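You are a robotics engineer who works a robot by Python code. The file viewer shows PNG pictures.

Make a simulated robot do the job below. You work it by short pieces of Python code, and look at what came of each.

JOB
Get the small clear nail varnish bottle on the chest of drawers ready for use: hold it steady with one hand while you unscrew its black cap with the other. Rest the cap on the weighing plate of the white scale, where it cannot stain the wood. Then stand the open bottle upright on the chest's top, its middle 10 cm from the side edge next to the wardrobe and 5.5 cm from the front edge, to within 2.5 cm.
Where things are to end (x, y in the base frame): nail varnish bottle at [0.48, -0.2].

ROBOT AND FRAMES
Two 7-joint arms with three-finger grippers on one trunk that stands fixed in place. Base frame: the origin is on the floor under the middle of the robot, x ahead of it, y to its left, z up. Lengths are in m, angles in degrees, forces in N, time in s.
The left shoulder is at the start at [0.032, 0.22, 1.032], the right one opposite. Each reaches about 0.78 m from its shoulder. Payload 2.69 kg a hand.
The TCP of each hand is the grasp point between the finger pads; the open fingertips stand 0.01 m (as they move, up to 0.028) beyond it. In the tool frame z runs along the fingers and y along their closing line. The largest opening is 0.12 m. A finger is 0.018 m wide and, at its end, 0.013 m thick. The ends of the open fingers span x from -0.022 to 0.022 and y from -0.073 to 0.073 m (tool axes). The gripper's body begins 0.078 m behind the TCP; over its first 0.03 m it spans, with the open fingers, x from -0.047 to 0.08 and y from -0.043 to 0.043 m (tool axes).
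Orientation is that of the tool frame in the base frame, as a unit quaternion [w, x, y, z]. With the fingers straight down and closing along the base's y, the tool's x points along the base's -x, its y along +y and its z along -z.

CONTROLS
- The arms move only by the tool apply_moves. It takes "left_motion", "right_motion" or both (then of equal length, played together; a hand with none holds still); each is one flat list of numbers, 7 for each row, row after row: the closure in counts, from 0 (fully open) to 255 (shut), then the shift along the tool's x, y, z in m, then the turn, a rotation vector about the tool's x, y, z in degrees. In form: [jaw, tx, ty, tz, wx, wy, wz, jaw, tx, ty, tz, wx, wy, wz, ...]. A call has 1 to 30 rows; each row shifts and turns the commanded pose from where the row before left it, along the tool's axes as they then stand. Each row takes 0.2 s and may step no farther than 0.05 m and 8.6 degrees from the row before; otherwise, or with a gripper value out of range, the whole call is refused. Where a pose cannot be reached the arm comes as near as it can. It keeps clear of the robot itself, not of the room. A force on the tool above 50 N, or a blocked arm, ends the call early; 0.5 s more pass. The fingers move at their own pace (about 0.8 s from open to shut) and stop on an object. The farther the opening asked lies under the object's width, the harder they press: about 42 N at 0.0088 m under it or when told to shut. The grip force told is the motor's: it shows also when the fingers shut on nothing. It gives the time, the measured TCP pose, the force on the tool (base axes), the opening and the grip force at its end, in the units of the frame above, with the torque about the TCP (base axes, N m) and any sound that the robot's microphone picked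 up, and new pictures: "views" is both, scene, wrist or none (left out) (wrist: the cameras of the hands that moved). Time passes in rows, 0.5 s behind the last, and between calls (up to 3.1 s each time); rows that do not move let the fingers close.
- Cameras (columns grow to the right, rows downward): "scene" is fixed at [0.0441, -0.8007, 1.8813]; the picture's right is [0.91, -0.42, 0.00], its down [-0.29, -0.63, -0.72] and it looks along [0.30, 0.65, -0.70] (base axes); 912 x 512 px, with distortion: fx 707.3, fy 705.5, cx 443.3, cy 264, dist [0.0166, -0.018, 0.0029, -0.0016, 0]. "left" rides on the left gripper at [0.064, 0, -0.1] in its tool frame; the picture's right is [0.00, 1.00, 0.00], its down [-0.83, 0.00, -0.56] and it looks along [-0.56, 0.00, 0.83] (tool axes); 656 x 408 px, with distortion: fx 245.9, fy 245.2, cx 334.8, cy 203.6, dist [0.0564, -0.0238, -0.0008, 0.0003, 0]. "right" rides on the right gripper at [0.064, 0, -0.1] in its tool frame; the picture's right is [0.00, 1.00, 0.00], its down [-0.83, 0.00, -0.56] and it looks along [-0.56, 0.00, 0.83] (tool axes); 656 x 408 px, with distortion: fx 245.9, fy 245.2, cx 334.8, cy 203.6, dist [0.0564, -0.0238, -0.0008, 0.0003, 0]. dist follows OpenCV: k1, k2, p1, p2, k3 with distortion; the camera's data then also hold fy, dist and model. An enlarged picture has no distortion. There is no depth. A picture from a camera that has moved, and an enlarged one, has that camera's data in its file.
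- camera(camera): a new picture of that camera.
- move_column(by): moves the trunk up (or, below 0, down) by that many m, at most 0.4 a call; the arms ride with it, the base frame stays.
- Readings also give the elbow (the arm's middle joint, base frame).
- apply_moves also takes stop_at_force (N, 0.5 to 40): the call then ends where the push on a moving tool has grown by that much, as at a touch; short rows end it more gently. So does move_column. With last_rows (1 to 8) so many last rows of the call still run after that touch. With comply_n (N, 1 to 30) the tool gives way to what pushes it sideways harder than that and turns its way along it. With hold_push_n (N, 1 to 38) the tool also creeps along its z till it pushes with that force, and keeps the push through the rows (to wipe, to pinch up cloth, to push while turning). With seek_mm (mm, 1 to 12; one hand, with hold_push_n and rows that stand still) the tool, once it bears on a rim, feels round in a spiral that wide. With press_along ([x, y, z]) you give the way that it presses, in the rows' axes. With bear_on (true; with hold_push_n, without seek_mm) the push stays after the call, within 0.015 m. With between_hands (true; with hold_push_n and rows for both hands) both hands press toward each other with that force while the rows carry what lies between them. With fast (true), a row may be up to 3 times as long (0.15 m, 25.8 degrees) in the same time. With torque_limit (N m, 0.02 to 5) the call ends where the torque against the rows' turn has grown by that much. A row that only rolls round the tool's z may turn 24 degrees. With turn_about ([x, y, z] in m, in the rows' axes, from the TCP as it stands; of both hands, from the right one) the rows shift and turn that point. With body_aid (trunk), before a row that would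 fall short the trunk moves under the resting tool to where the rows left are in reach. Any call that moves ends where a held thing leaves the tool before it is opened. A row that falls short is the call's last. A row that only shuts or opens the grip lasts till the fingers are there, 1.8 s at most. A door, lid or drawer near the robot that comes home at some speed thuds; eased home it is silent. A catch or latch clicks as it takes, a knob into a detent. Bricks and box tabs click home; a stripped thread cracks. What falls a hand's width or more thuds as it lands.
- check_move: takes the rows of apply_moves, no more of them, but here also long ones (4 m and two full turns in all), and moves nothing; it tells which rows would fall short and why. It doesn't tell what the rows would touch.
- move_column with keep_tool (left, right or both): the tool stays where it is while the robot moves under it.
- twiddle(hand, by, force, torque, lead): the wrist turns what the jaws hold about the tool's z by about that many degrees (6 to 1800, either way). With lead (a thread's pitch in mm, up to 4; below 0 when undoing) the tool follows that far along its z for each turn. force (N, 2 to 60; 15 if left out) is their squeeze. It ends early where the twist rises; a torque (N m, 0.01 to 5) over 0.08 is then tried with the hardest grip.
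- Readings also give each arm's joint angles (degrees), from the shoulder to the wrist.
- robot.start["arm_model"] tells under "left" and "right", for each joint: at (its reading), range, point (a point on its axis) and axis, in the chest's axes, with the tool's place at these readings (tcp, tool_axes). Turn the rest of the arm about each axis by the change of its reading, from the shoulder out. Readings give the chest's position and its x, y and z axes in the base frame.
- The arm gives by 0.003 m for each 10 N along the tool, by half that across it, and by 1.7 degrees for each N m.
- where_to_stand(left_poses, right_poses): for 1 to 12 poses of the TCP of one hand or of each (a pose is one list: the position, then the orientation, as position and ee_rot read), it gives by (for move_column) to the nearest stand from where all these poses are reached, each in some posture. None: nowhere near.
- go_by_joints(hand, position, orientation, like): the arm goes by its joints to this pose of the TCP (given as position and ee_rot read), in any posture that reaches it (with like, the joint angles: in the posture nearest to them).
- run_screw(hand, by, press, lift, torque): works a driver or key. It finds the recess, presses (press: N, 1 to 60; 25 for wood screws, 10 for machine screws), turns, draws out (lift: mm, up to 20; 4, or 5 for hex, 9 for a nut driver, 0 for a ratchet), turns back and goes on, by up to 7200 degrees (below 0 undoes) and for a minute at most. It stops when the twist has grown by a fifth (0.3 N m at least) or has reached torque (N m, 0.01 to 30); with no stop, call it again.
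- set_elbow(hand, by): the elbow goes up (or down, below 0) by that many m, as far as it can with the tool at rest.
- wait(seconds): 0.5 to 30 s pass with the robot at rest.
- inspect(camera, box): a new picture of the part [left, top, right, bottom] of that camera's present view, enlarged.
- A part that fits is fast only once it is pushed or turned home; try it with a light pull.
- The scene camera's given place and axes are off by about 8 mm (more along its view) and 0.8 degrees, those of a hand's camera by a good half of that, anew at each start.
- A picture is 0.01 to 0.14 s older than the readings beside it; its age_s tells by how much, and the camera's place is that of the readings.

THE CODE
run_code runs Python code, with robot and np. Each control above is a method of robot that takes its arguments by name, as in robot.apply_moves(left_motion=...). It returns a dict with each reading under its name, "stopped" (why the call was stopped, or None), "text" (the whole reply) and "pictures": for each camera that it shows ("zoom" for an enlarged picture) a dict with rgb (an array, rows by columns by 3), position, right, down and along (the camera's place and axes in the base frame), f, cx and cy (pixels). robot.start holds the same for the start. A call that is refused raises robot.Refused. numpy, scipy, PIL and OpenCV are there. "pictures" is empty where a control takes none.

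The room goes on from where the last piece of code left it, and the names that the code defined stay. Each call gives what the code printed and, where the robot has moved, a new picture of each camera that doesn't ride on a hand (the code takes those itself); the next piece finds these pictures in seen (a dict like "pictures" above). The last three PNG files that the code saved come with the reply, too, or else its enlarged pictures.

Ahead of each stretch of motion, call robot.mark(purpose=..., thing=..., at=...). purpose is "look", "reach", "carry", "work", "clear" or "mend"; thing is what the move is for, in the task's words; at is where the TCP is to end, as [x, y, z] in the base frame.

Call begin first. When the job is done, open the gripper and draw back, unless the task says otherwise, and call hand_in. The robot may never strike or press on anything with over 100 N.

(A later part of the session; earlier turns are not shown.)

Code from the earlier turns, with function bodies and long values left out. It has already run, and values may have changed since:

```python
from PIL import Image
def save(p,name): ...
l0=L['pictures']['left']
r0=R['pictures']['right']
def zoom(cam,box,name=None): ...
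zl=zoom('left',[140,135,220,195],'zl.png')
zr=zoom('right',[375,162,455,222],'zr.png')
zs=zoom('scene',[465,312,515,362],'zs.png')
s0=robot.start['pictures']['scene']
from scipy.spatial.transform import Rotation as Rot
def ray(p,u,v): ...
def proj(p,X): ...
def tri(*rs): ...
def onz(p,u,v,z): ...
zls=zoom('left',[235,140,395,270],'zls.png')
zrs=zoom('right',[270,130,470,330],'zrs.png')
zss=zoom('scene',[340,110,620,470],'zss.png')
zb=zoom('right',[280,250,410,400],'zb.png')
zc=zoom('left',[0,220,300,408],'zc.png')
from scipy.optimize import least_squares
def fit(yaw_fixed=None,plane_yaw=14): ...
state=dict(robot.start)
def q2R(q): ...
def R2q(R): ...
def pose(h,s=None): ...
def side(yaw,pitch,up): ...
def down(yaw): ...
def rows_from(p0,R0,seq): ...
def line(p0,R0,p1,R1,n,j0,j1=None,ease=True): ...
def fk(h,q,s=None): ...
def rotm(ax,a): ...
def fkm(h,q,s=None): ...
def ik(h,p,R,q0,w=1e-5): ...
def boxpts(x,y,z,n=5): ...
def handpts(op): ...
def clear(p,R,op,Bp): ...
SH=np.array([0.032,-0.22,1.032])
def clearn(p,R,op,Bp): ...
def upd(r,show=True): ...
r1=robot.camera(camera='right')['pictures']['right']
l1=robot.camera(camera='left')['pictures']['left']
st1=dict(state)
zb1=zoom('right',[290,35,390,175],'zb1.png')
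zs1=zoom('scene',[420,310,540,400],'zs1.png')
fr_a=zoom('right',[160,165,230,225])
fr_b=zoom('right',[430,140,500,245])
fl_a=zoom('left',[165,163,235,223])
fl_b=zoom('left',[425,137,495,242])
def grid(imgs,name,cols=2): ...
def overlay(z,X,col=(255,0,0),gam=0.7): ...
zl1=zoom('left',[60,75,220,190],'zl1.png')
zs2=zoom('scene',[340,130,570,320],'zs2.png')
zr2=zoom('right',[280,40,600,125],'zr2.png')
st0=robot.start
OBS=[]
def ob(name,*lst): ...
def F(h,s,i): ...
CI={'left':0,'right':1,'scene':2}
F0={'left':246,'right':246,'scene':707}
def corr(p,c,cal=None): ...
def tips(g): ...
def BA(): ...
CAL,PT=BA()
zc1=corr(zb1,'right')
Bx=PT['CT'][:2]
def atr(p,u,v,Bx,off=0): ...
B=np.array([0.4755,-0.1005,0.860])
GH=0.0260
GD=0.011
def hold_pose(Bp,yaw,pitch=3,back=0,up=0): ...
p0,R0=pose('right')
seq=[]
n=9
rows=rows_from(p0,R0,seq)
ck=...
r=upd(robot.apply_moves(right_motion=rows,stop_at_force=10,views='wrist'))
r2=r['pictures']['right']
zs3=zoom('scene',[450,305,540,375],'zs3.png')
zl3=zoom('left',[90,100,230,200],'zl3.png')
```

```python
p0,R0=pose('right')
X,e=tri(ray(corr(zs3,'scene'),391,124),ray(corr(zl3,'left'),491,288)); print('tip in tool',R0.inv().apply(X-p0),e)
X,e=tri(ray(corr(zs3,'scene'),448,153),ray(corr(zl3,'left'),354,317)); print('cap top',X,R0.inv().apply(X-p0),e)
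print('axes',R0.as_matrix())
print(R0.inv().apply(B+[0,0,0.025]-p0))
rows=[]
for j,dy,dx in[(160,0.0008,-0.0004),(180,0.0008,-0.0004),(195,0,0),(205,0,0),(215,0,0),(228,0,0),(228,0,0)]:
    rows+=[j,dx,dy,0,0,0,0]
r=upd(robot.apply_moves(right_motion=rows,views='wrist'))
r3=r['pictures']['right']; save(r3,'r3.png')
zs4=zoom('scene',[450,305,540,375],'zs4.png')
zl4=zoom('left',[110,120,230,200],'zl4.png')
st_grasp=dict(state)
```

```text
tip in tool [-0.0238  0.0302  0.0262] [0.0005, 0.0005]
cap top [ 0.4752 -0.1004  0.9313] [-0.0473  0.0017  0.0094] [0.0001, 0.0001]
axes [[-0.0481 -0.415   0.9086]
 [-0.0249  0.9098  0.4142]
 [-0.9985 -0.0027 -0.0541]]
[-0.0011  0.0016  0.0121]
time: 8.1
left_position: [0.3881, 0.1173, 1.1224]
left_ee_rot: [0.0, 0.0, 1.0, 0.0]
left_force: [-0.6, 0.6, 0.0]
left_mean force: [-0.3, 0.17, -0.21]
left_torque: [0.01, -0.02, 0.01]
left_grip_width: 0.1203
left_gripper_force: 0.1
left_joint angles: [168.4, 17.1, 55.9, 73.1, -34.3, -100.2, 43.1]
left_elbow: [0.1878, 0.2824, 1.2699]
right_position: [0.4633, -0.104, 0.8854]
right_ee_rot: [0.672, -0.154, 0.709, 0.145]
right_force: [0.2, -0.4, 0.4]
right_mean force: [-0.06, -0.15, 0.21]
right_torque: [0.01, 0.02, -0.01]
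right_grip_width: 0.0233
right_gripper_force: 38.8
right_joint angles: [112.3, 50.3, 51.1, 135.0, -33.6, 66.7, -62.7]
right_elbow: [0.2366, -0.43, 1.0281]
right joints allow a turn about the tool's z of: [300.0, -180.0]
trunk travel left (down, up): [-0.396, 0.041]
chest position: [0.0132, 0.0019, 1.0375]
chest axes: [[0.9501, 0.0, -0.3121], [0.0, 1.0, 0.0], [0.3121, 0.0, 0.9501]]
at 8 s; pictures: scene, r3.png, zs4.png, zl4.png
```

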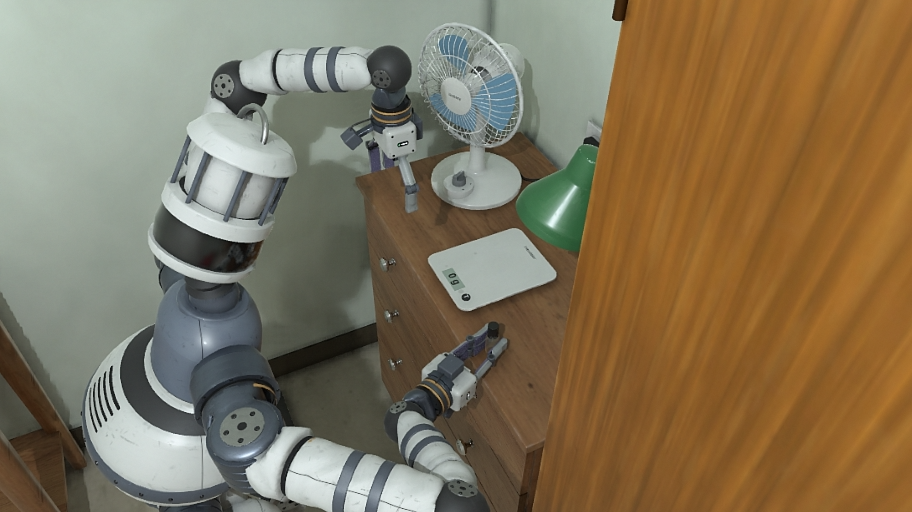

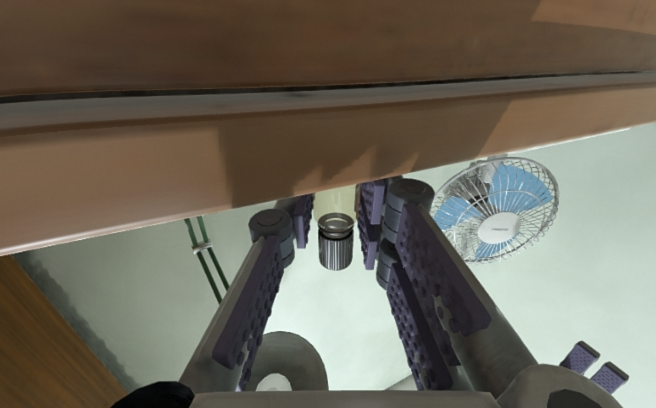

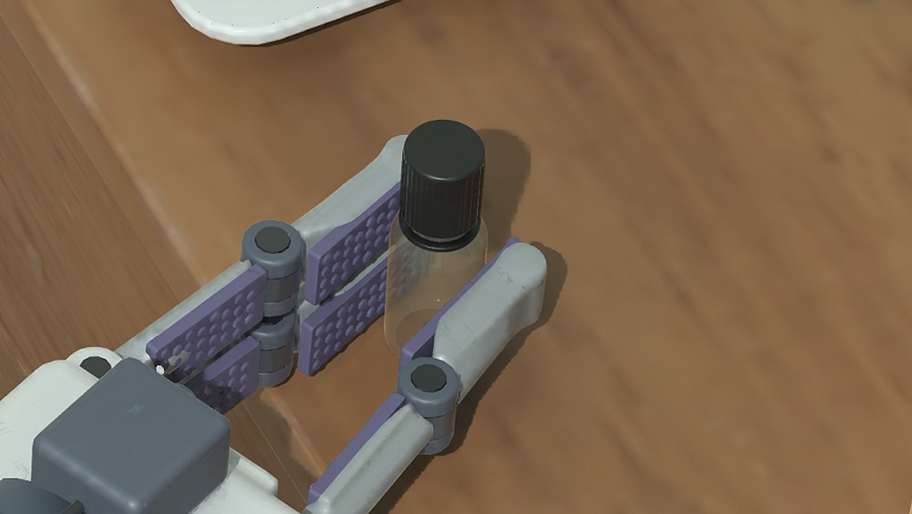

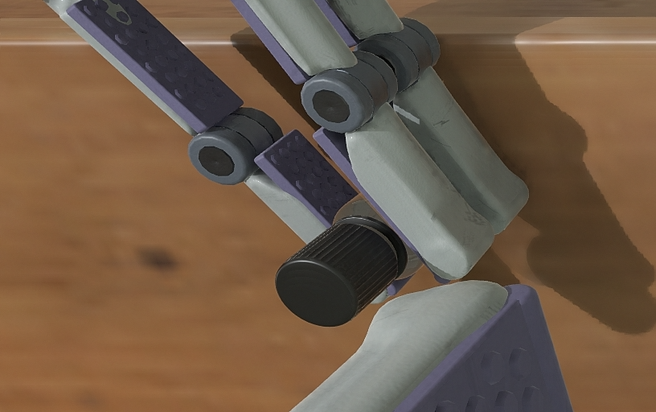

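```python
pr,Rr=pose('right'); pl,Rl=pose('left')
X,e=tri(ray(corr(zs4,'scene'),443,150),ray(corr(zl4,'left'),316,293)); print('cap top',X,e)
Bg=np.array([X[0],X[1],0.860])
foot_t=Rr.inv().apply(Bg-pr); up_t=Rr.inv().apply([0,0,1]); print(foot_t,up_t)
Rgrasp=Rr
def rpose(Bp,dyaw):
    R=Rot.from_euler('z',dyaw,degrees=True)*Rgrasp; return np.array(Bp)-R.apply(foot_t),R
W=np.array([0.447,-0.040,0.878])
n=13; sr=[]
for i in range(1,n+1):
    t=min(1,i/10); s=3*t*t-2*t**3; sz=1-(1-min(1,t*1.6))**2
    Bp=np.r_[Bg[:2]+(W-Bg)[:2]*s,Bg[2]+(W-Bg)[2]*sz]
    p,R=rpose(Bp,6*s); sr.append((232,p,R))
print(np.linalg.norm(p-R.apply([0,0,0.2204])-SH),clear(p,R,0.024,W))
Lpre=W+[0,0,0.072+0.028+0.014]
sl=line(pl,Rl,Lpre,down(-60),n,0,165)
rr=rows_from(pr,Rr,sr); rl=rows_from(pl,Rl,sl)
ck=robot.check_move(right_motion=rr+[232,0,0,0,0,0,0]*2,left_motion=rl+[165,0,0,0.031,0,0,0,210,0,0,0,0,0,-120])['text']; print(ck)
assert 'every row' in ck
robot.mark(purpose='reach',thing='black cap',at=[float(x) for x in W+[0,0,0.083]])
r=upd(robot.apply_moves(right_motion=rr,left_motion=rl,views='wrist'))
r5=r['pictures']['right']; l5=r['pictures']['left']; grid([l5['rgb'],r5['rgb']],'g5.png')
u,v=proj(corr(s0,'scene'),W+[0,0,0.07])[0]
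zs5=zoom('scene',[int(u-50),int(v-45),int(u+50),int(v+35)],'zs5.png')
st5=dict(state)
```

```text
cap top [ 0.4746 -0.0992  0.9316] [0.0001, 0.0001]
[ 0.0247 -0.0003  0.0136] [-0.9985 -0.0014 -0.0538]
0.2521081066210489 f:0.019/0.001 b:0.036/0.077 c:0.053/0.089
every row is in reach
time: 11.1
left_position: [0.4489, -0.0416, 0.9901]
left_ee_rot: [0.0, 0.501, 0.866, -0.001]
left_force: [0.3, 0.1, -0.7]
left_torque: [0.03, 0.02, -0.01]
left_grip_width: 0.0417
left_gripper_force: 0.1
left_joint angles: [143.7, -6.3, 65.6, 54.9, -45.5, -90.6, -6.6]
left_elbow: [0.2715, 0.1638, 1.1898]
right_position: [0.4376, -0.0439, 0.9032]
right_ee_rot: [0.663, -0.189, 0.702, 0.177]
right_force: [-0.6, 0.2, -1.8]
right_torque: [0.01, 0.02, 0.02]
right_grip_width: 0.0233
right_gripper_force: 39.1
right_joint angles: [112.6, 41.9, 54.9, 138.5, -27.8, 70.5, -66.7]
right_elbow: [0.2636, -0.3981, 1.0341]
left joints allow a turn about the tool's z of: [170.0, -200.0]
right joints allow a turn about the tool's z of: [320.0, -170.0]
trunk travel left (down, up): [-0.396, 0.041]
chest position: [0.0131, 0.0019, 1.0378]
chest axes: [[0.9504, 0.0, -0.3111], [0.0, 1.0, 0.0], [0.3111, 0.0, 0.9504]]
at 11 s; pictures: scene, g5.png, zs5.png
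```

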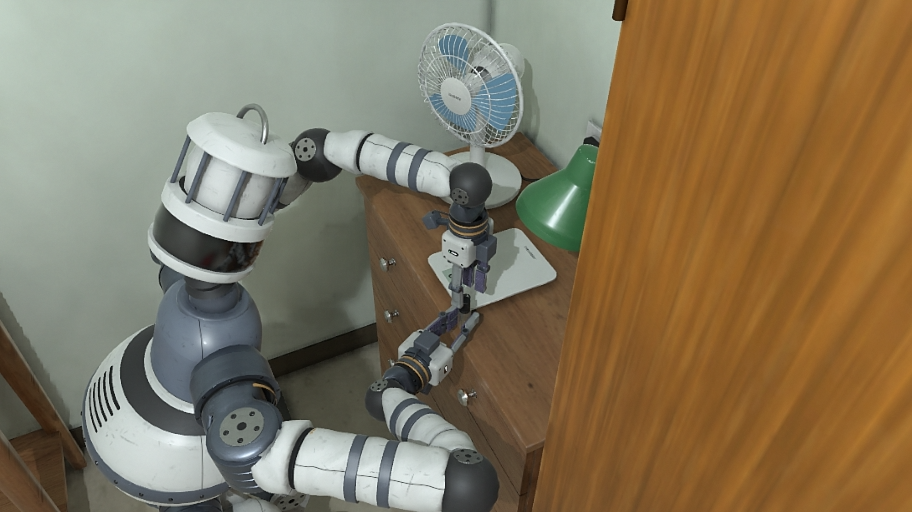

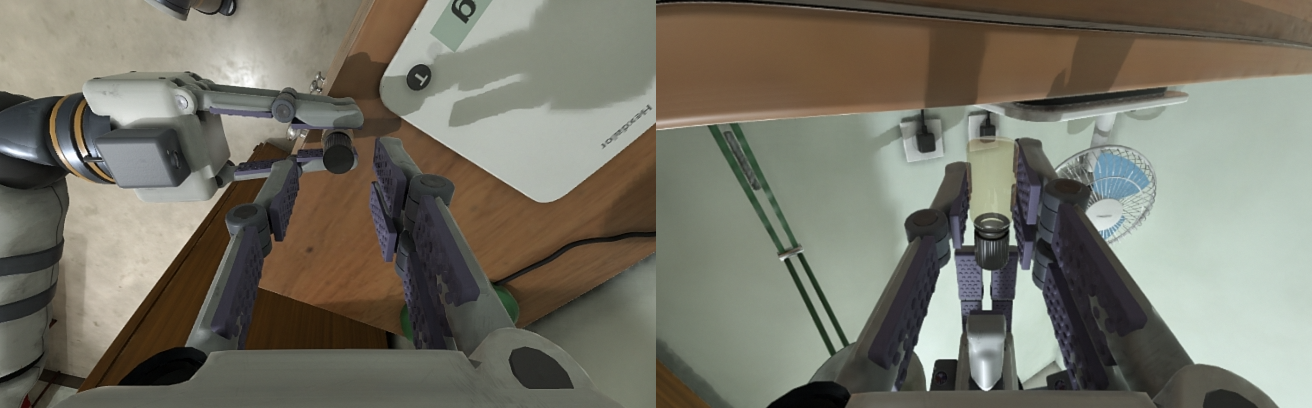

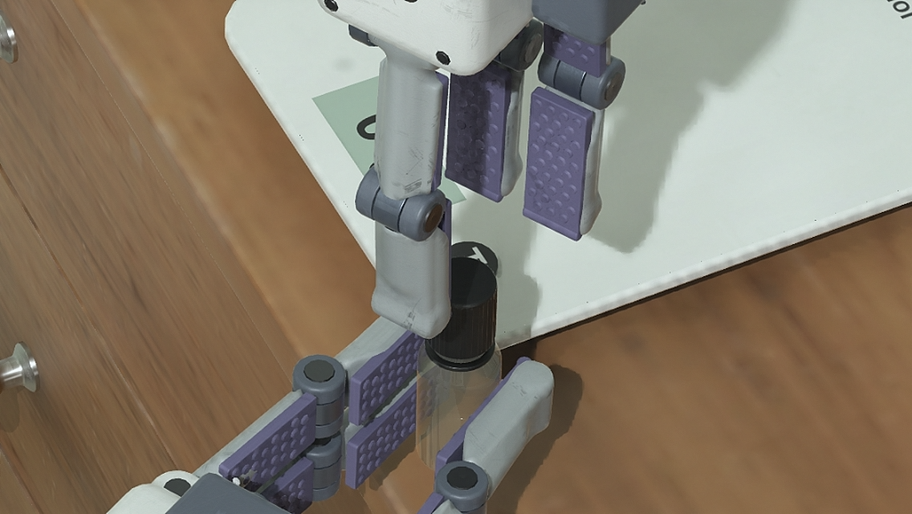

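```python
zl5=zoom('left',[275,110,405,200],'zl5.png')
zr5=zoom('right',[270,190,400,330],'zr5.png')
pr,Rr=pose('right'); pl,Rl=pose('left')
foot=pr+Rr.apply(foot_t); upv=Rr.apply(up_t); CT=foot+upv*0.0716
print('pred cap top',CT,upv,'in left tool',Rl.inv().apply(CT-pl))
def circ(c,r,n=16): return np.array([c+[r*np.cos(t),r*np.sin(t),0] for t in np.linspace(0,2*np.pi,n,endpoint=False)]+[c])
T=Rl.apply(tips((0.0095,0.0131,0.0213,0.0265)))+pl
P=np.vstack([circ(CT,0.0098),circ(CT-upv*0.0218,0.0099),T])
Image.fromarray(overlay(corr(zl5,'left'),P)).save('zl5.png');Image.fromarray(overlay(corr(zr5,'right'),P)).save('zr5.png');Image.fromarray(overlay(corr(zs5,'scene'),P)).save('zs5.png')
for z,c in((zl5,'left'),(zr5,'right'),(zs5,'scene')): print(proj(corr(z,c),np.vstack([CT,T])).round(0).tolist(),z['f'])
```

```text
pred cap top [ 0.4485 -0.0379  0.9494] [0.0029 0.0026 1.    ] in left tool [0.0034 0.0016 0.0407]
[[332.0, 240.0], [148.0, 242.0], [159.0, 376.0], [507.0, 138.0], [492.0, 285.0], [487.0, 336.0], [475.0, 457.0]] 1130.5
[[328.0, 193.0], [361.0, 336.0], [258.0, 336.0], [407.0, 182.0], [327.0, 182.0], [296.0, 182.0], [215.0, 182.0]] 728.4
[[460.0, 284.0], [397.0, 290.0], [455.0, 319.0], [443.0, 179.0], [500.0, 207.0], [522.0, 217.0], [579.0, 245.0]] 4534.0
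at 11 s; pictures: zl5.png, zr5.png, zs5.png
```

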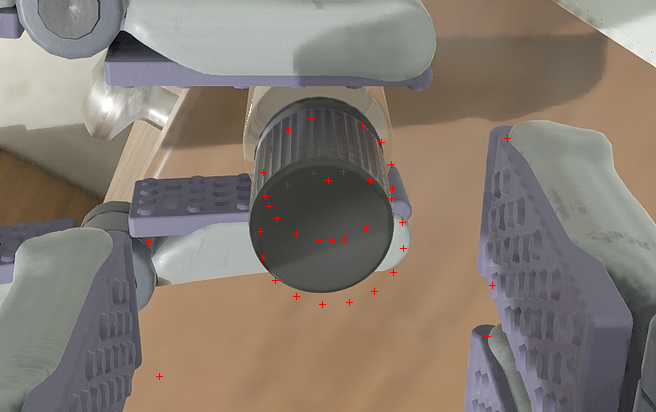

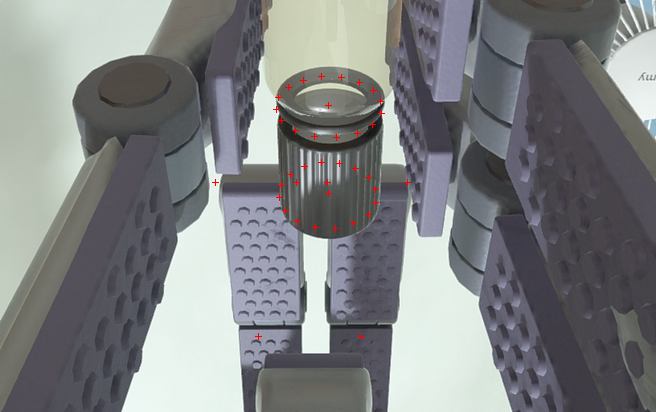

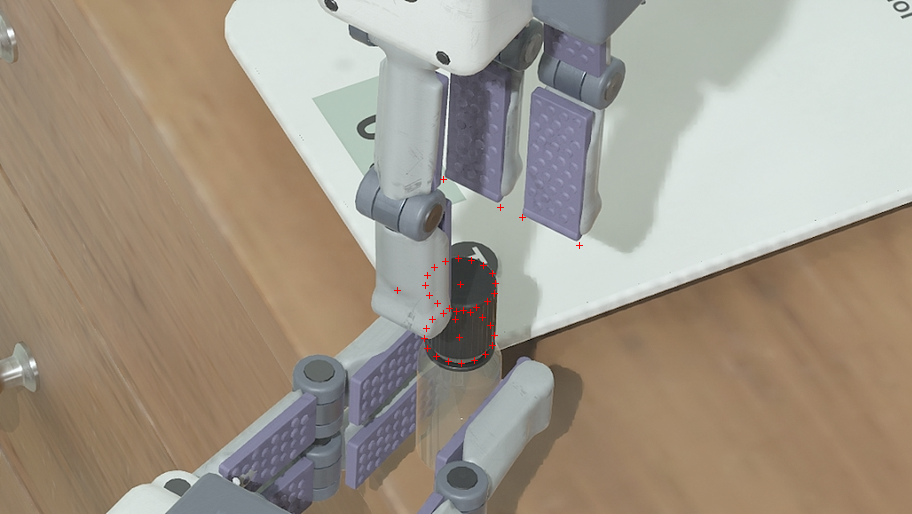

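```python
def camtool(pic,h,s):
    p,R=pose(h,s); return R.inv().apply(pic['position']-p),R.inv().apply(pic['along'])
for pic,h,s in[(l0,'left',st0),(l1,'left',st1),(l5,'left',st5),(zl5,'left',st5),(r0,'right',st0),(r1,'right',st1),(r3,'right',st_grasp),(r5,'right',st5),(zr5,'right',st5)]: print(h,*camtool(pic,h,s))
rows=[]
for j,f,dz in[(167,0.45,0.005),(170,0.4,0.008),(173,0.15,0.008),(176,0,0.006),(178,0,0.003)]:
    rows+=[j,0.0030*f,0.0016*f,dz,0,0,0]
r=upd(robot.apply_moves(left_motion=rows,stop_at_force=6))
def look(tag,op):
    global zl_,zr_,zs_
    zl_=zoom('left',[275,135,405,245]); zr_=zoom('right',[270,175,400,315])
    u,v=proj(corr(s0,'scene'),W+[0,0,0.07])[0]; zs_=zoom('scene',[int(u-40),int(v-30),int(u+40),int(v+30)])
    grid([zl_['rgb'],zr_['rgb']],f'g{tag}.png'); save(zs_,f'zs{tag}.png')
look(6,0.036)
pr,Rr=pose('right'); pl,Rl=pose('left')
CT=pr+Rr.apply(foot_t)+Rr.apply(up_t)*0.0716; print('cap in left tool',Rl.inv().apply(CT-pl))
T=Rl.apply(tips((0.0095,0.0131,state['left_grip_width']/2+0.0004,0.027)))+pl
for z,c in((zl_,'left'),(zr_,'right'),(zs_,'scene')): print(proj(corr(z,c),np.vstack([CT,T])).round(0).tolist(),z['f'])
```

```text
left [ 0.0641  0.0021 -0.1007] [-0.5559 -0.0036  0.8312]
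left [ 0.0642  0.0022 -0.1007] [-0.556  -0.004   0.8311]
left [ 0.0654 -0.0003 -0.1008] [-0.5539 -0.0016  0.8326]
left [ 0.0654 -0.0003 -0.1008] [-0.5539 -0.0016  0.8326]
right [ 0.0634 -0.0007 -0.1001] [-0.5577  0.002   0.8301]
right [ 0.0657  0.0002 -0.0995] [-0.5524  0.0024  0.8336]
right [ 0.0634  0.0004 -0.0989] [-0.5543  0.001   0.8324]
right [ 0.0623 -0.0001 -0.1001] [-0.5538  0.0051  0.8325]
right [ 0.0623 -0.0001 -0.1001] [-0.5538  0.0051  0.8325]
time: 13.1
left_position: [0.448, -0.0365, 0.96]
left_ee_rot: [0.0, 0.501, 0.866, 0.0]
left_force: [0.1, -0.3, -0.7]
left_torque: [0.02, -0.01, 0.02]
left_grip_width: 0.0362
left_gripper_force: 0.1
left_joint angles: [142.4, -4.2, 63.7, 61.6, -46.5, -85.0, -4.6]
left_elbow: [0.278, 0.1729, 1.1832]
right_position: [0.4376, -0.0438, 0.9032]
right_ee_rot: [0.663, -0.189, 0.702, 0.177]
right_force: [0.6, -0.2, -0.7]
right_torque: [0.01, 0.02, -0.01]
right_grip_width: 0.0233
right_gripper_force: 38.7
right_joint angles: [112.6, 41.9, 54.9, 138.5, -27.8, 70.5, -66.7]
right_elbow: [0.2636, -0.3981, 1.0341]
left joints allow a turn about the tool's z of: [170.0, -200.0]
trunk travel left (down, up): [-0.396, 0.041]
chest position: [0.013, 0.0019, 1.0378]
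chest axes: [[0.9504, 0.0, -0.3111], [0.0, 1.0, 0.0], [0.3111, 0.0, 0.9504]]
cap in left tool [-0.0014 -0.0002  0.0106]
[[317.0, 217.0], [193.0, 98.0], [201.0, 208.0], [448.0, 12.0], [438.0, 134.0], [434.0, 175.0], [426.0, 275.0]] 920.7
[[328.0, 237.0], [394.0, 237.0], [282.0, 237.0], [439.0, 119.0], [351.0, 119.0], [317.0, 119.0], [228.0, 119.0]] 726.2
[[462.0, 250.0], [369.0, 333.0], [444.0, 372.0], [415.0, 202.0], [489.0, 239.0], [517.0, 253.0], [592.0, 291.0]] 6049.5
at 13 s; pictures: scene, g6.png, zs6.png
```

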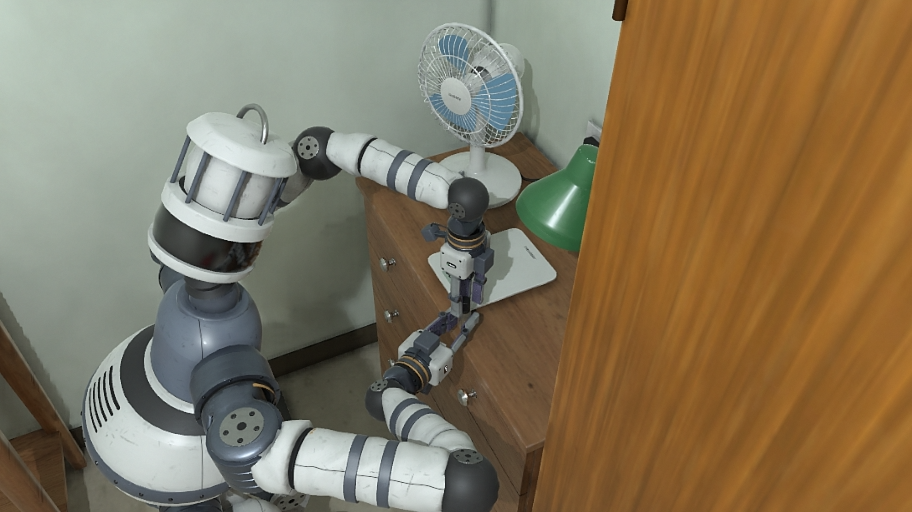

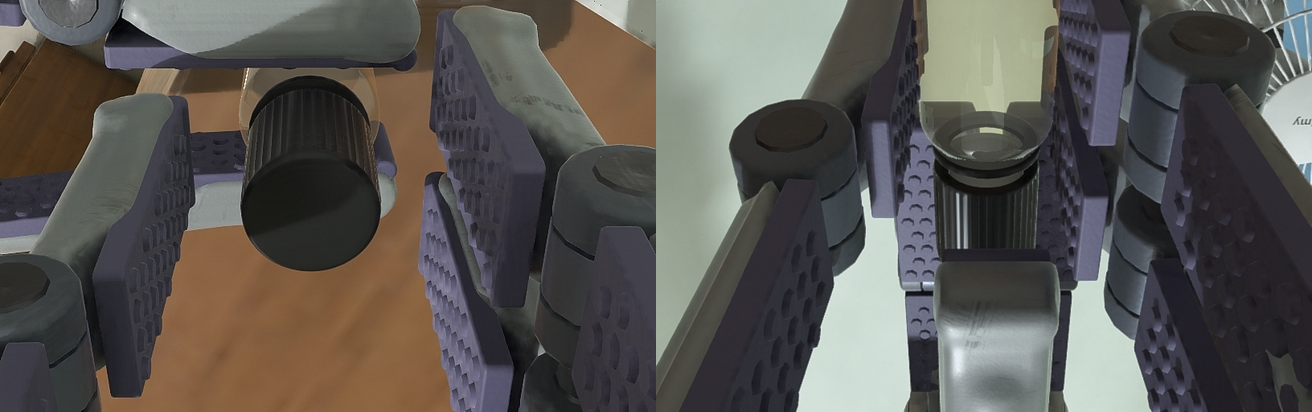

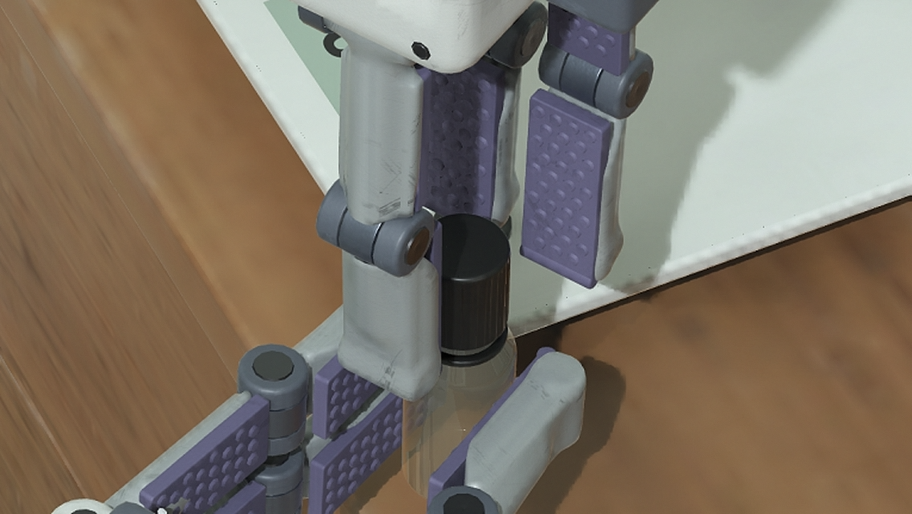

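```python
robot.mark(purpose='work',thing='black cap',at=[0.4485,-0.0378,0.960])
rows=[]
for j,dx in[(195,-0.0003),(208,-0.0003),(218,0),(229,0),(229,0),(229,0)]: rows+=[j,dx,0,0,0,0,0]
r=upd(robot.apply_moves(left_motion=rows))
look(7,0.02)
st_cap=dict(state)
```

```text
time: 15.1
left_position: [0.4462, -0.0371, 0.9607]
left_ee_rot: [-0.001, 0.5, 0.866, 0.001]
left_force: [-0.1, 1.5, 0.4]
left_mean force: [0.41, 1.56, 0.12]
left_torque: [0.05, 0.01, 0.08]
left_grip_width: 0.019
left_gripper_force: 26.2
left_joint angles: [142.5, -4.4, 63.6, 61.3, -46.4, -85.2, -4.5]
left_elbow: [0.278, 0.174, 1.1839]
right_position: [0.4375, -0.0443, 0.9032]
right_ee_rot: [0.664, -0.188, 0.702, 0.176]
right_force: [0.1, -1.8, -0.8]
right_mean force: [-0.79, -1.31, -0.58]
right_torque: [0.02, -0.01, -0.07]
right_grip_width: 0.0233
right_gripper_force: 39.1
right_joint angles: [112.5, 41.9, 54.9, 138.6, -27.8, 70.8, -66.7]
right_elbow: [0.2636, -0.3981, 1.0341]
left joints allow a turn about the tool's z of: [170.0, -200.0]
trunk travel left (down, up): [-0.396, 0.041]
chest position: [0.0131, 0.0019, 1.0378]
chest axes: [[0.9504, 0.0, -0.3112], [0.0, 1.0, 0.0], [0.3112, 0.0, 0.9504]]
at 15 s; pictures: scene, g7.png, zs7.png
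```

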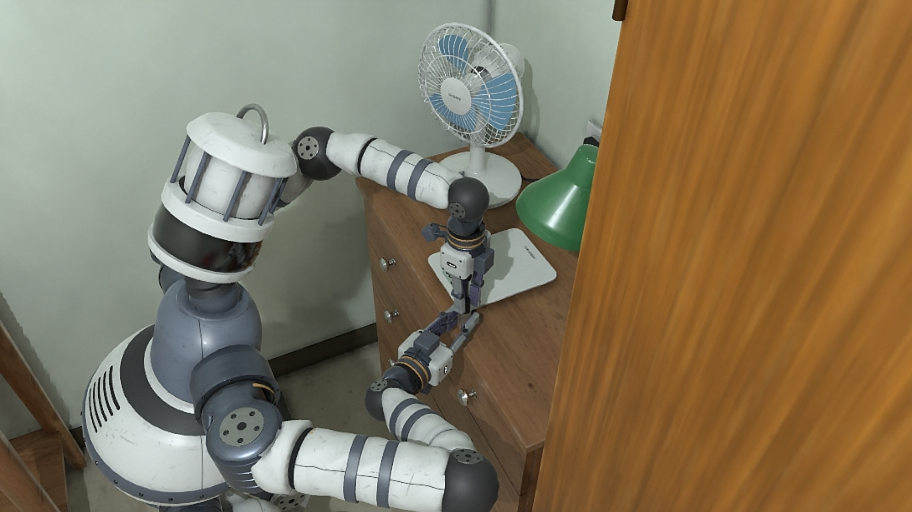

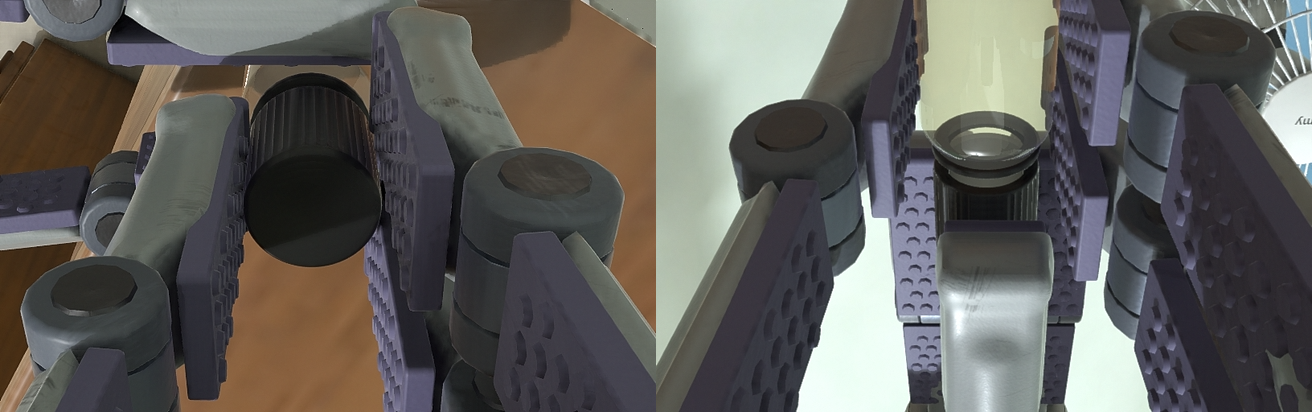

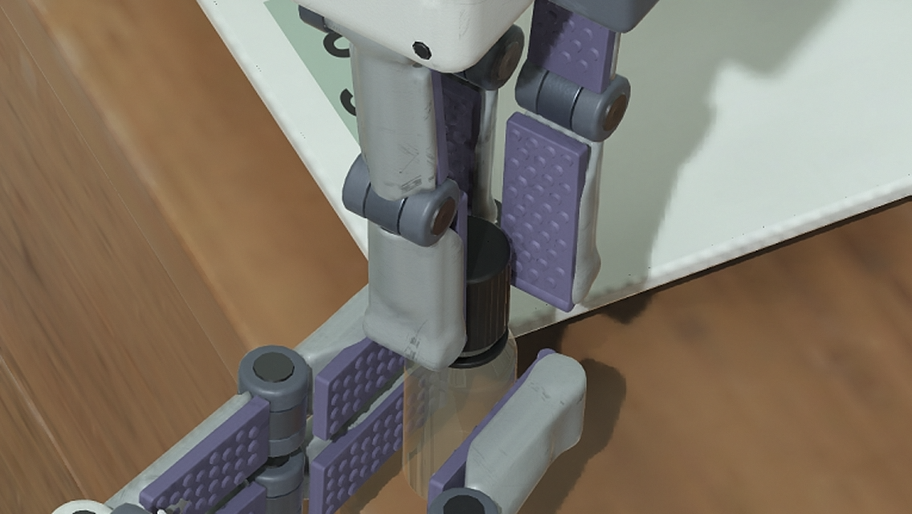

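```python
r=upd(robot.twiddle(hand='left',by=-450,force=28,torque=0.8,lead=-2.5))
look(8,0.02)
```

```text
time: 29.8
left_position: [0.448, -0.0378, 0.9686]
left_ee_rot: [0.004, 0.867, -0.498, 0.002]
left_force: [-1.0, 0.3, -0.1]
left_torque: [0.02, 0.02, -0.03]
left_grip_width: 0.0186
left_gripper_force: 42.0
left_joint angles: [157.4, -17.4, 30.9, 59.9, -7.8, -76.8, 156.2]
left_elbow: [0.2295, 0.1191, 1.2216]
right_position: [0.4373, -0.0439, 0.9031]
right_ee_rot: [0.663, -0.19, 0.702, 0.177]
right_force: [0.0, 0.0, -1.0]
right_torque: [0.01, -0.02, 0.0]
right_grip_width: 0.0233
right_gripper_force: 39.2
right_joint angles: [112.7, 42.1, 54.9, 138.6, -28.0, 70.5, -66.7]
right_elbow: [0.2672, -0.3986, 1.0309]
trunk travel left (down, up): [-0.396, 0.042]
chest position: [0.015, -0.0006, 1.0371]
chest axes: [[0.9496, 0.0, -0.3134], [0.0, 1.0, 0.0], [0.3134, 0.0, 0.9496]]
fingers rolled: -360.0
strokes: 4
stopped: it has come off its thread and is still held
at 30 s; pictures: scene, g8.png, zs8.png
```

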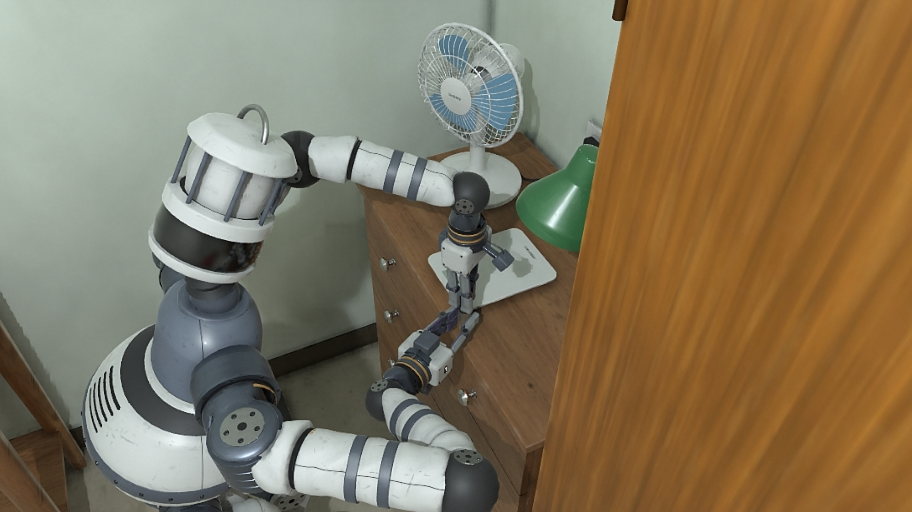

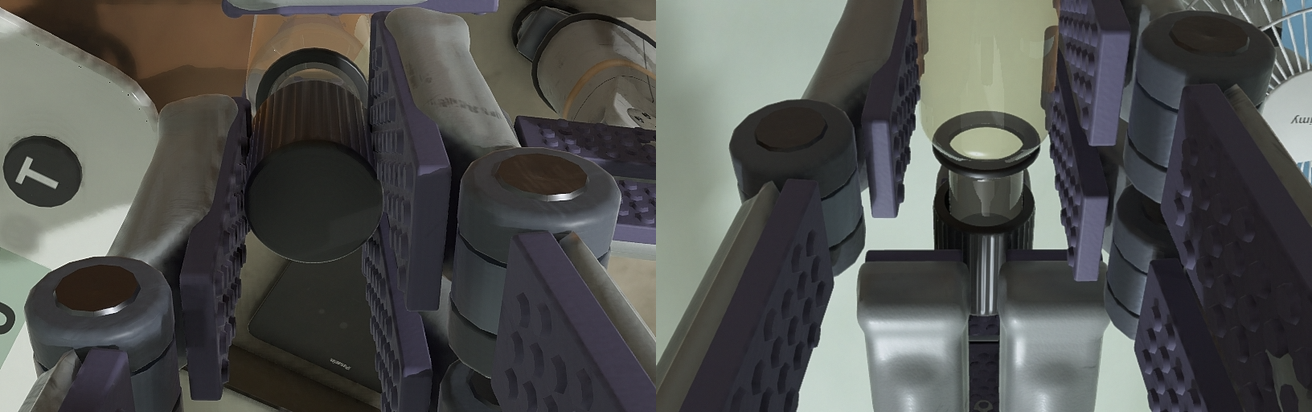

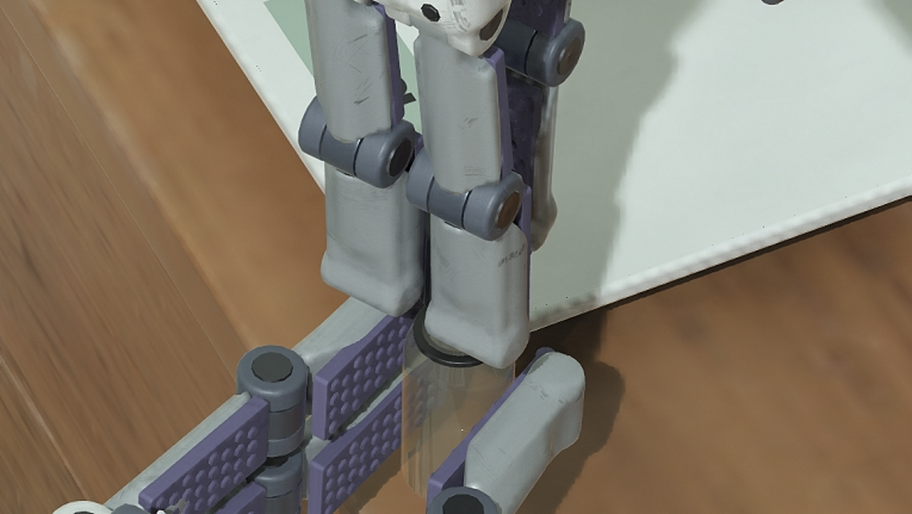

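```python
hub,e=tri(ray(corr(s0,'scene'),456,96),ray(corr(r1,'right'),424,193)); print('fan hub',hub,e)
cc,e=tri(ray(corr(s0,'scene'),471,85),ray(corr(r1,'right'),412,183)); print('cage centre',cc,e,'radius',65/707*((cc-s0['position'])@s0['along']))
pl,Rl=pose('left'); print(Rl.as_matrix())
for tgt in ([0.565,0.085],[0.555,0.087],[0.545,0.088]):
  for yaw in (120,90):
    print(tgt,yaw,robot.check_move(left_motion=rows_from(pl,Rl,[(240,pl+[0,0,0.022],Rl),(240,np.array(tgt+[0.93]),down(yaw)),(240,np.array(tgt+[0.908]),down(yaw))]))['text'])
```

```text
fan hub [0.61   0.3317 1.1245] [0.0001, 0.0001]
cage centre [0.6617 0.3632 1.1203] [0.0012, 0.0012] radius 0.13560616843037895
[[ 0.5038 -0.8638 -0.0005]
 [-0.8638 -0.5038 -0.0089]
 [ 0.0075  0.0049 -1.    ]]
[0.565, 0.085] 120 every row is in reach
[0.565, 0.085] 90 every row is in reach
[0.555, 0.087] 120 every row is in reach
[0.555, 0.087] 90 every row is in reach
[0.545, 0.088] 120 every row is in reach
[0.545, 0.088] 90 every row is in reach
at 30 s; pictures: scene
```

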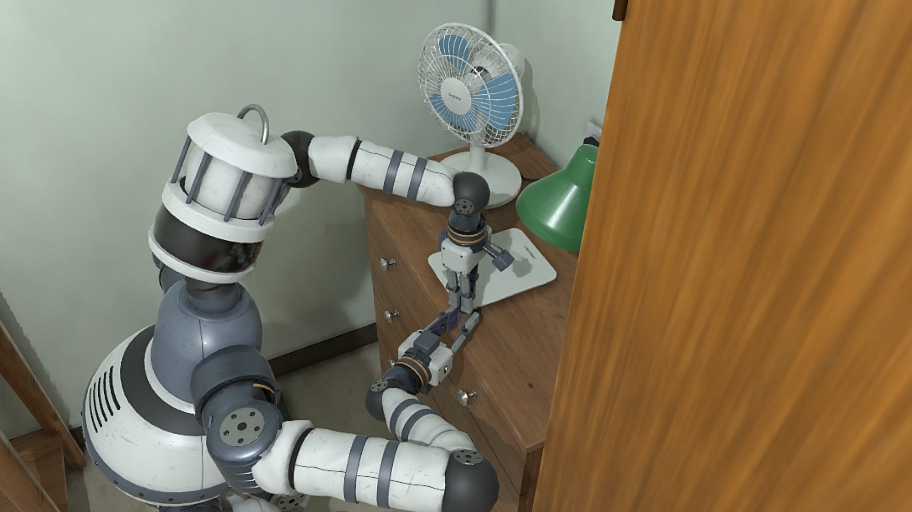

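```python
robot.mark(purpose='carry',thing='black cap',at=[0.556,0.086,0.912])
rows=[]
for dz in(0.004,0.005,0.005,0.005,0.003): rows+=[240,0,0,-dz,0,0,0]
r=upd(robot.apply_moves(left_motion=rows,stop_at_force=6))
zr9=zoom('right',[270,190,400,330]); zl9=zoom('left',[275,125,405,235]); grid([zl9['rgb'],zr9['rgb']],'g9.png')
u,v=proj(corr(s0,'scene'),W+[0,0,0.08])[0]; zs9=zoom('scene',[int(u-40),int(v-30),int(u+40),int(v+30)],'zs9.png')
```

```text
time: 31.3
left_position: [0.4484, -0.0371, 0.9913]
left_ee_rot: [0.003, 0.867, -0.498, 0.001]
left_force: [0.4, -0.1, 0.4]
left_torque: [0.0, 0.0, 0.0]
left_grip_width: 0.0186
left_gripper_force: 41.9
left_joint angles: [158.4, -17.4, 31.0, 56.7, -7.3, -80.8, 155.8]
left_elbow: [0.2284, 0.1206, 1.2273]
right_position: [0.4373, -0.0438, 0.903]
right_ee_rot: [0.663, -0.19, 0.702, 0.177]
right_force: [0.0, -0.2, -0.1]
right_torque: [0.0, 0.02, -0.01]
right_grip_width: 0.0233
right_gripper_force: 39.5
right_joint angles: [112.7, 42.0, 54.9, 138.6, -28.0, 70.5, -66.7]
right_elbow: [0.2672, -0.3986, 1.0309]
left joints allow a turn about the tool's z of: [350.0, -20.0]
trunk travel left (down, up): [-0.396, 0.042]
chest position: [0.015, -0.0006, 1.0371]
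chest axes: [[0.9496, 0.0, -0.3135], [0.0, 1.0, 0.0], [0.3135, 0.0, 0.9496]]
at 31 s; pictures: scene, g9.png, zs9.png
```

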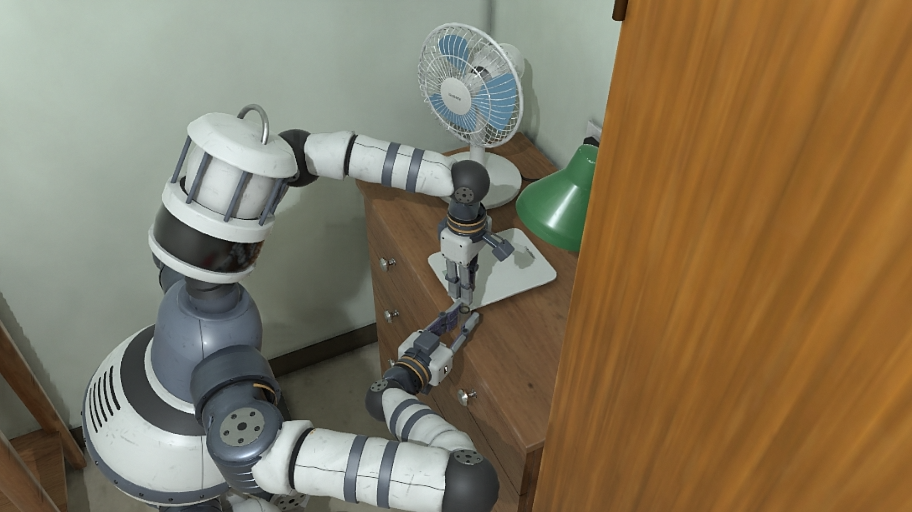

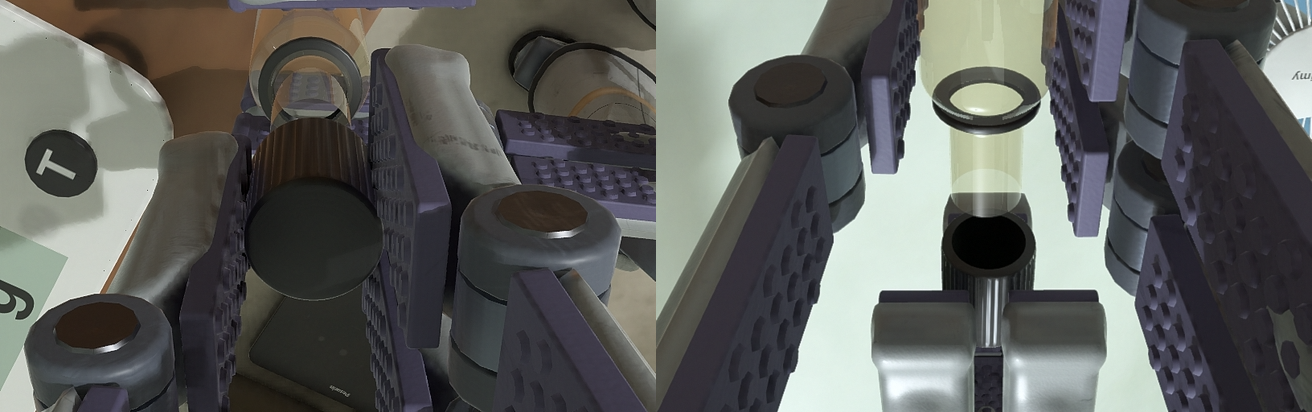

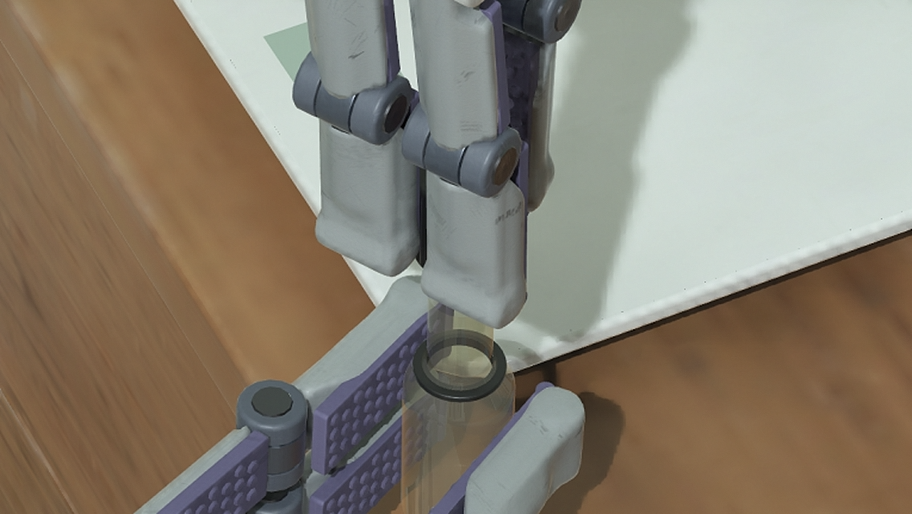

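```python
pl,Rl=pose('left'); tgt=np.array([0.556,0.086,0.921]); n=10; seq=[]
rv=(Rl.inv()*down(112)).as_rotvec()
for i in range(1,n+1):
    t=i/n; tt=min(1,t*1.1); s=3*tt*tt-2*tt**3; tz=max(0,(t-0.3)/0.7); sz=3*tz*tz-2*tz**3
    p=np.r_[pl[:2]+(tgt-pl)[:2]*s,pl[2]+(tgt-pl)[2]*sz]; seq.append((240,p,Rl*Rot.from_rotvec(rv*s)))
rows=rows_from(pl,Rl,seq)
ck=robot.check_move(left_motion=rows+[240,0,0,0.014,0,0,0])['text']; print(ck); assert 'every row' in ck
r=upd(robot.apply_moves(left_motion=rows))
assert not r['stopped']
pl,Rl=pose('left'); d=pl[2]-0.9090
print('to go',d)
r=upd(robot.apply_moves(left_motion=[240,0,0,d*0.2,0,0,0]*2+[240,0,0,d*0.075,0,0,0]*8,stop_at_force=2))
zl10=zoom('left',[200,60,480,260],'zl10.png')
zs10=zoom('scene',[420,215,570,320],'zs10.png')
zr10=robot.camera(camera='right')['pictures']['right'];save(zr10,'zr10.png')
```

```text
every row is in reach
time: 33.7
left_position: [0.5568, 0.0874, 0.9193]
left_ee_rot: [-0.001, 0.831, -0.557, 0.0]
left_force: [0.3, -0.5, -0.4]
left_torque: [0.05, -0.02, 0.0]
left_grip_width: 0.0186
left_gripper_force: 41.5
left_joint angles: [136.0, -8.3, 21.5, 35.0, -15.3, -83.8, 131.4]
left_elbow: [0.2982, 0.1682, 1.1403]
right_position: [0.4372, -0.0438, 0.9031]
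right_ee_rot: [0.664, -0.19, 0.702, 0.177]
right_force: [1.2, -1.1, 0.1]
right_torque: [0.01, 0.0, 0.0]
right_grip_width: 0.0233
right_gripper_force: 39.2
right_joint angles: [112.7, 42.0, 54.9, 138.6, -28.0, 70.5, -66.7]
right_elbow: [0.2672, -0.3986, 1.0309]
left joints allow a turn about the tool's z of: [310.0, -40.0]
trunk travel left (down, up): [-0.396, 0.042]
chest position: [0.0149, -0.0006, 1.0371]
chest axes: [[0.9497, 0.0, -0.3133], [0.0, 1.0, 0.0], [0.3133, 0.0, 0.9497]]
to go 0.010299999999999976
time: 35.9
left_position: [0.5545, 0.0859, 0.9104]
left_ee_rot: [0.0, 0.831, -0.557, 0.0]
left_force: [-0.9, 0.0, -0.1]
left_torque: [-0.01, 0.0, 0.02]
left_grip_width: 0.0186
left_gripper_force: 42.0
left_joint angles: [136.1, -8.2, 21.3, 37.1, -15.2, -81.8, 131.8]
left_elbow: [0.2982, 0.1682, 1.1403]
right_position: [0.4372, -0.0439, 0.9031]
right_ee_rot: [0.663, -0.19, 0.702, 0.177]
right_force: [0.2, 0.3, -0.7]
right_torque: [-0.01, -0.01, 0.01]
right_grip_width: 0.0233
right_gripper_force: 38.8
right_joint angles: [112.8, 42.0, 54.9, 138.6, -28.0, 70.5, -66.7]
right_elbow: [0.2672, -0.3986, 1.0309]
left joints allow a turn about the tool's z of: [310.0, -40.0]
trunk travel left (down, up): [-0.396, 0.042]
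chest position: [0.0149, -0.0006, 1.0371]
chest axes: [[0.9496, 0.0, -0.3133], [0.0, 1.0, 0.0], [0.3133, 0.0, 0.9496]]
at 36 s; pictures: scene, zl10.png, zs10.png, zr10.png
```

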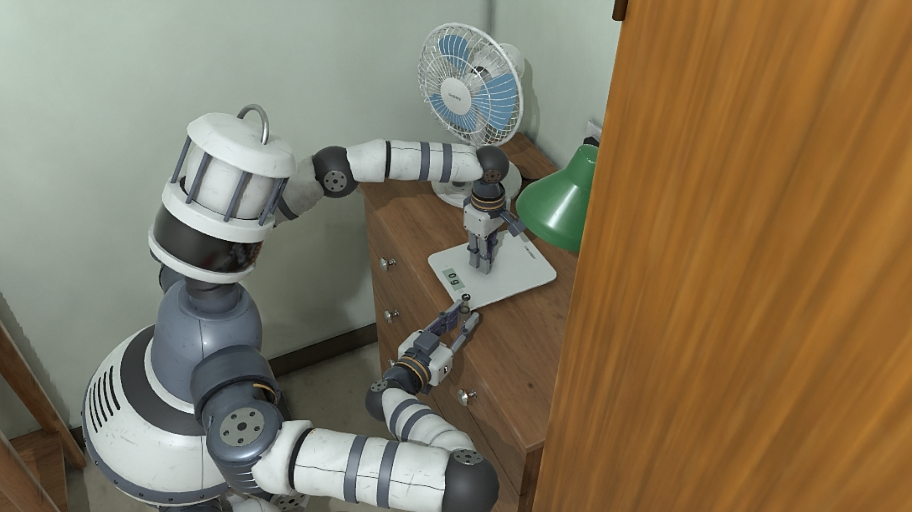

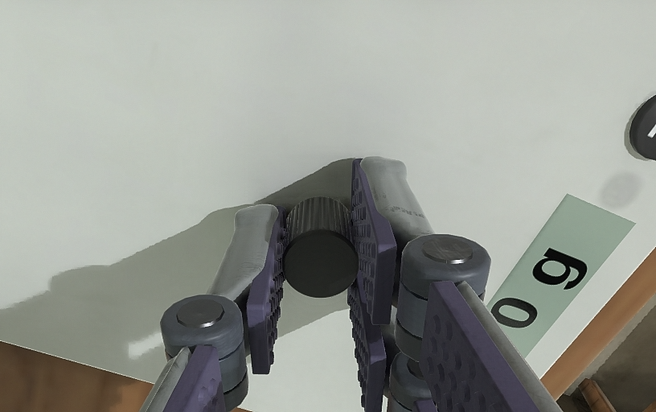

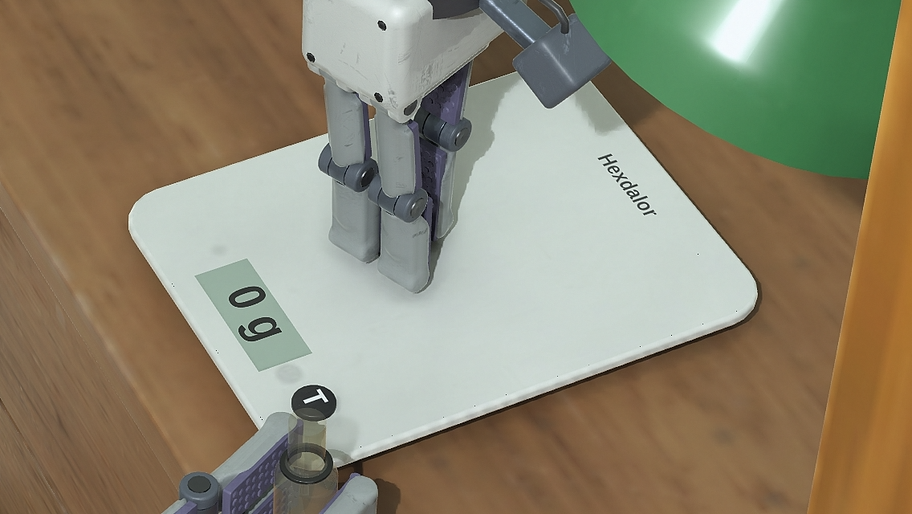

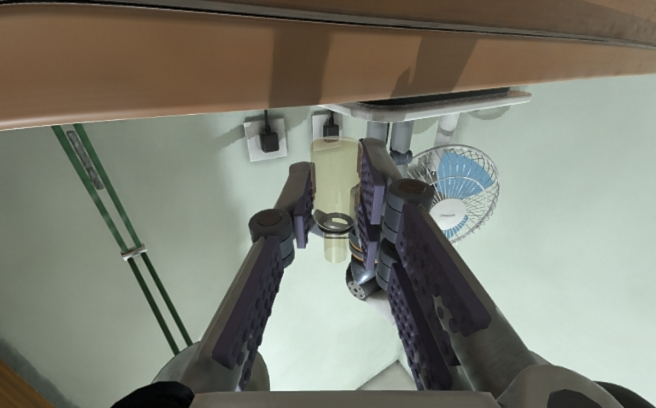

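```python
pl,Rl=pose('left')
z=corr(zl10,'left')
print(tri(ray(z,568,193),ray(corr(zs10,'scene'),312,353)),tri(ray(z,636,224),ray(corr(zs10,'scene'),260,372)))
print('cap bottom',atr(z,320,198,pl[:2],0.0099),'cap top',atr(z,321,263,pl[:2]))
r=upd(robot.apply_moves(left_motion=[240,0,0,0.0005,0,0,0]*8,stop_at_force=1.5))
zl10=zoom('left',[200,60,480,260],'zl10.png')
zs10=zoom('scene',[420,215,570,320],'zs10.png')
```

```text
(array([0.4966, 0.05  , 0.8784]), [0.0007, 0.0007]) (array([0.4729, 0.0499, 0.8785]), [0.0003, 0.0003])
cap bottom (np.float64(0.8767), 0.01) cap top (np.float64(0.896), 0.0016)
time: 36.9
left_position: [0.5545, 0.0858, 0.91]
left_ee_rot: [0.0, 0.831, -0.557, 0.0]
left_force: [0.1, -0.2, 0.5]
left_torque: [0.02, -0.03, -0.05]
left_grip_width: 0.0186
left_gripper_force: 41.6
left_joint angles: [136.1, -8.2, 21.3, 37.2, -15.2, -81.7, 131.8]
left_elbow: [0.2982, 0.1682, 1.1403]
right_position: [0.4372, -0.0438, 0.903]
right_ee_rot: [0.663, -0.191, 0.702, 0.178]
right_force: [-0.9, -0.3, -0.7]
right_torque: [0.03, -0.01, -0.01]
right_grip_width: 0.0233
right_gripper_force: 39.0
right_joint angles: [112.7, 42.0, 54.9, 138.6, -28.0, 70.5, -66.7]
right_elbow: [0.2672, -0.3986, 1.0309]
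left joints allow a turn about the tool's z of: [310.0, -50.0]
trunk travel left (down, up): [-0.396, 0.042]
chest position: [0.0149, -0.0006, 1.0371]
chest axes: [[0.9496, 0.0, -0.3134], [0.0, 1.0, 0.0], [0.3134, 0.0, 0.9496]]
stopped in row 3 (left hand): the force on the tool changed by as much as was asked; the commanded pose now lies on the row's line, as far along as the tool got
at 37 s; pictures: scene, zl10.png, zs10.png
```

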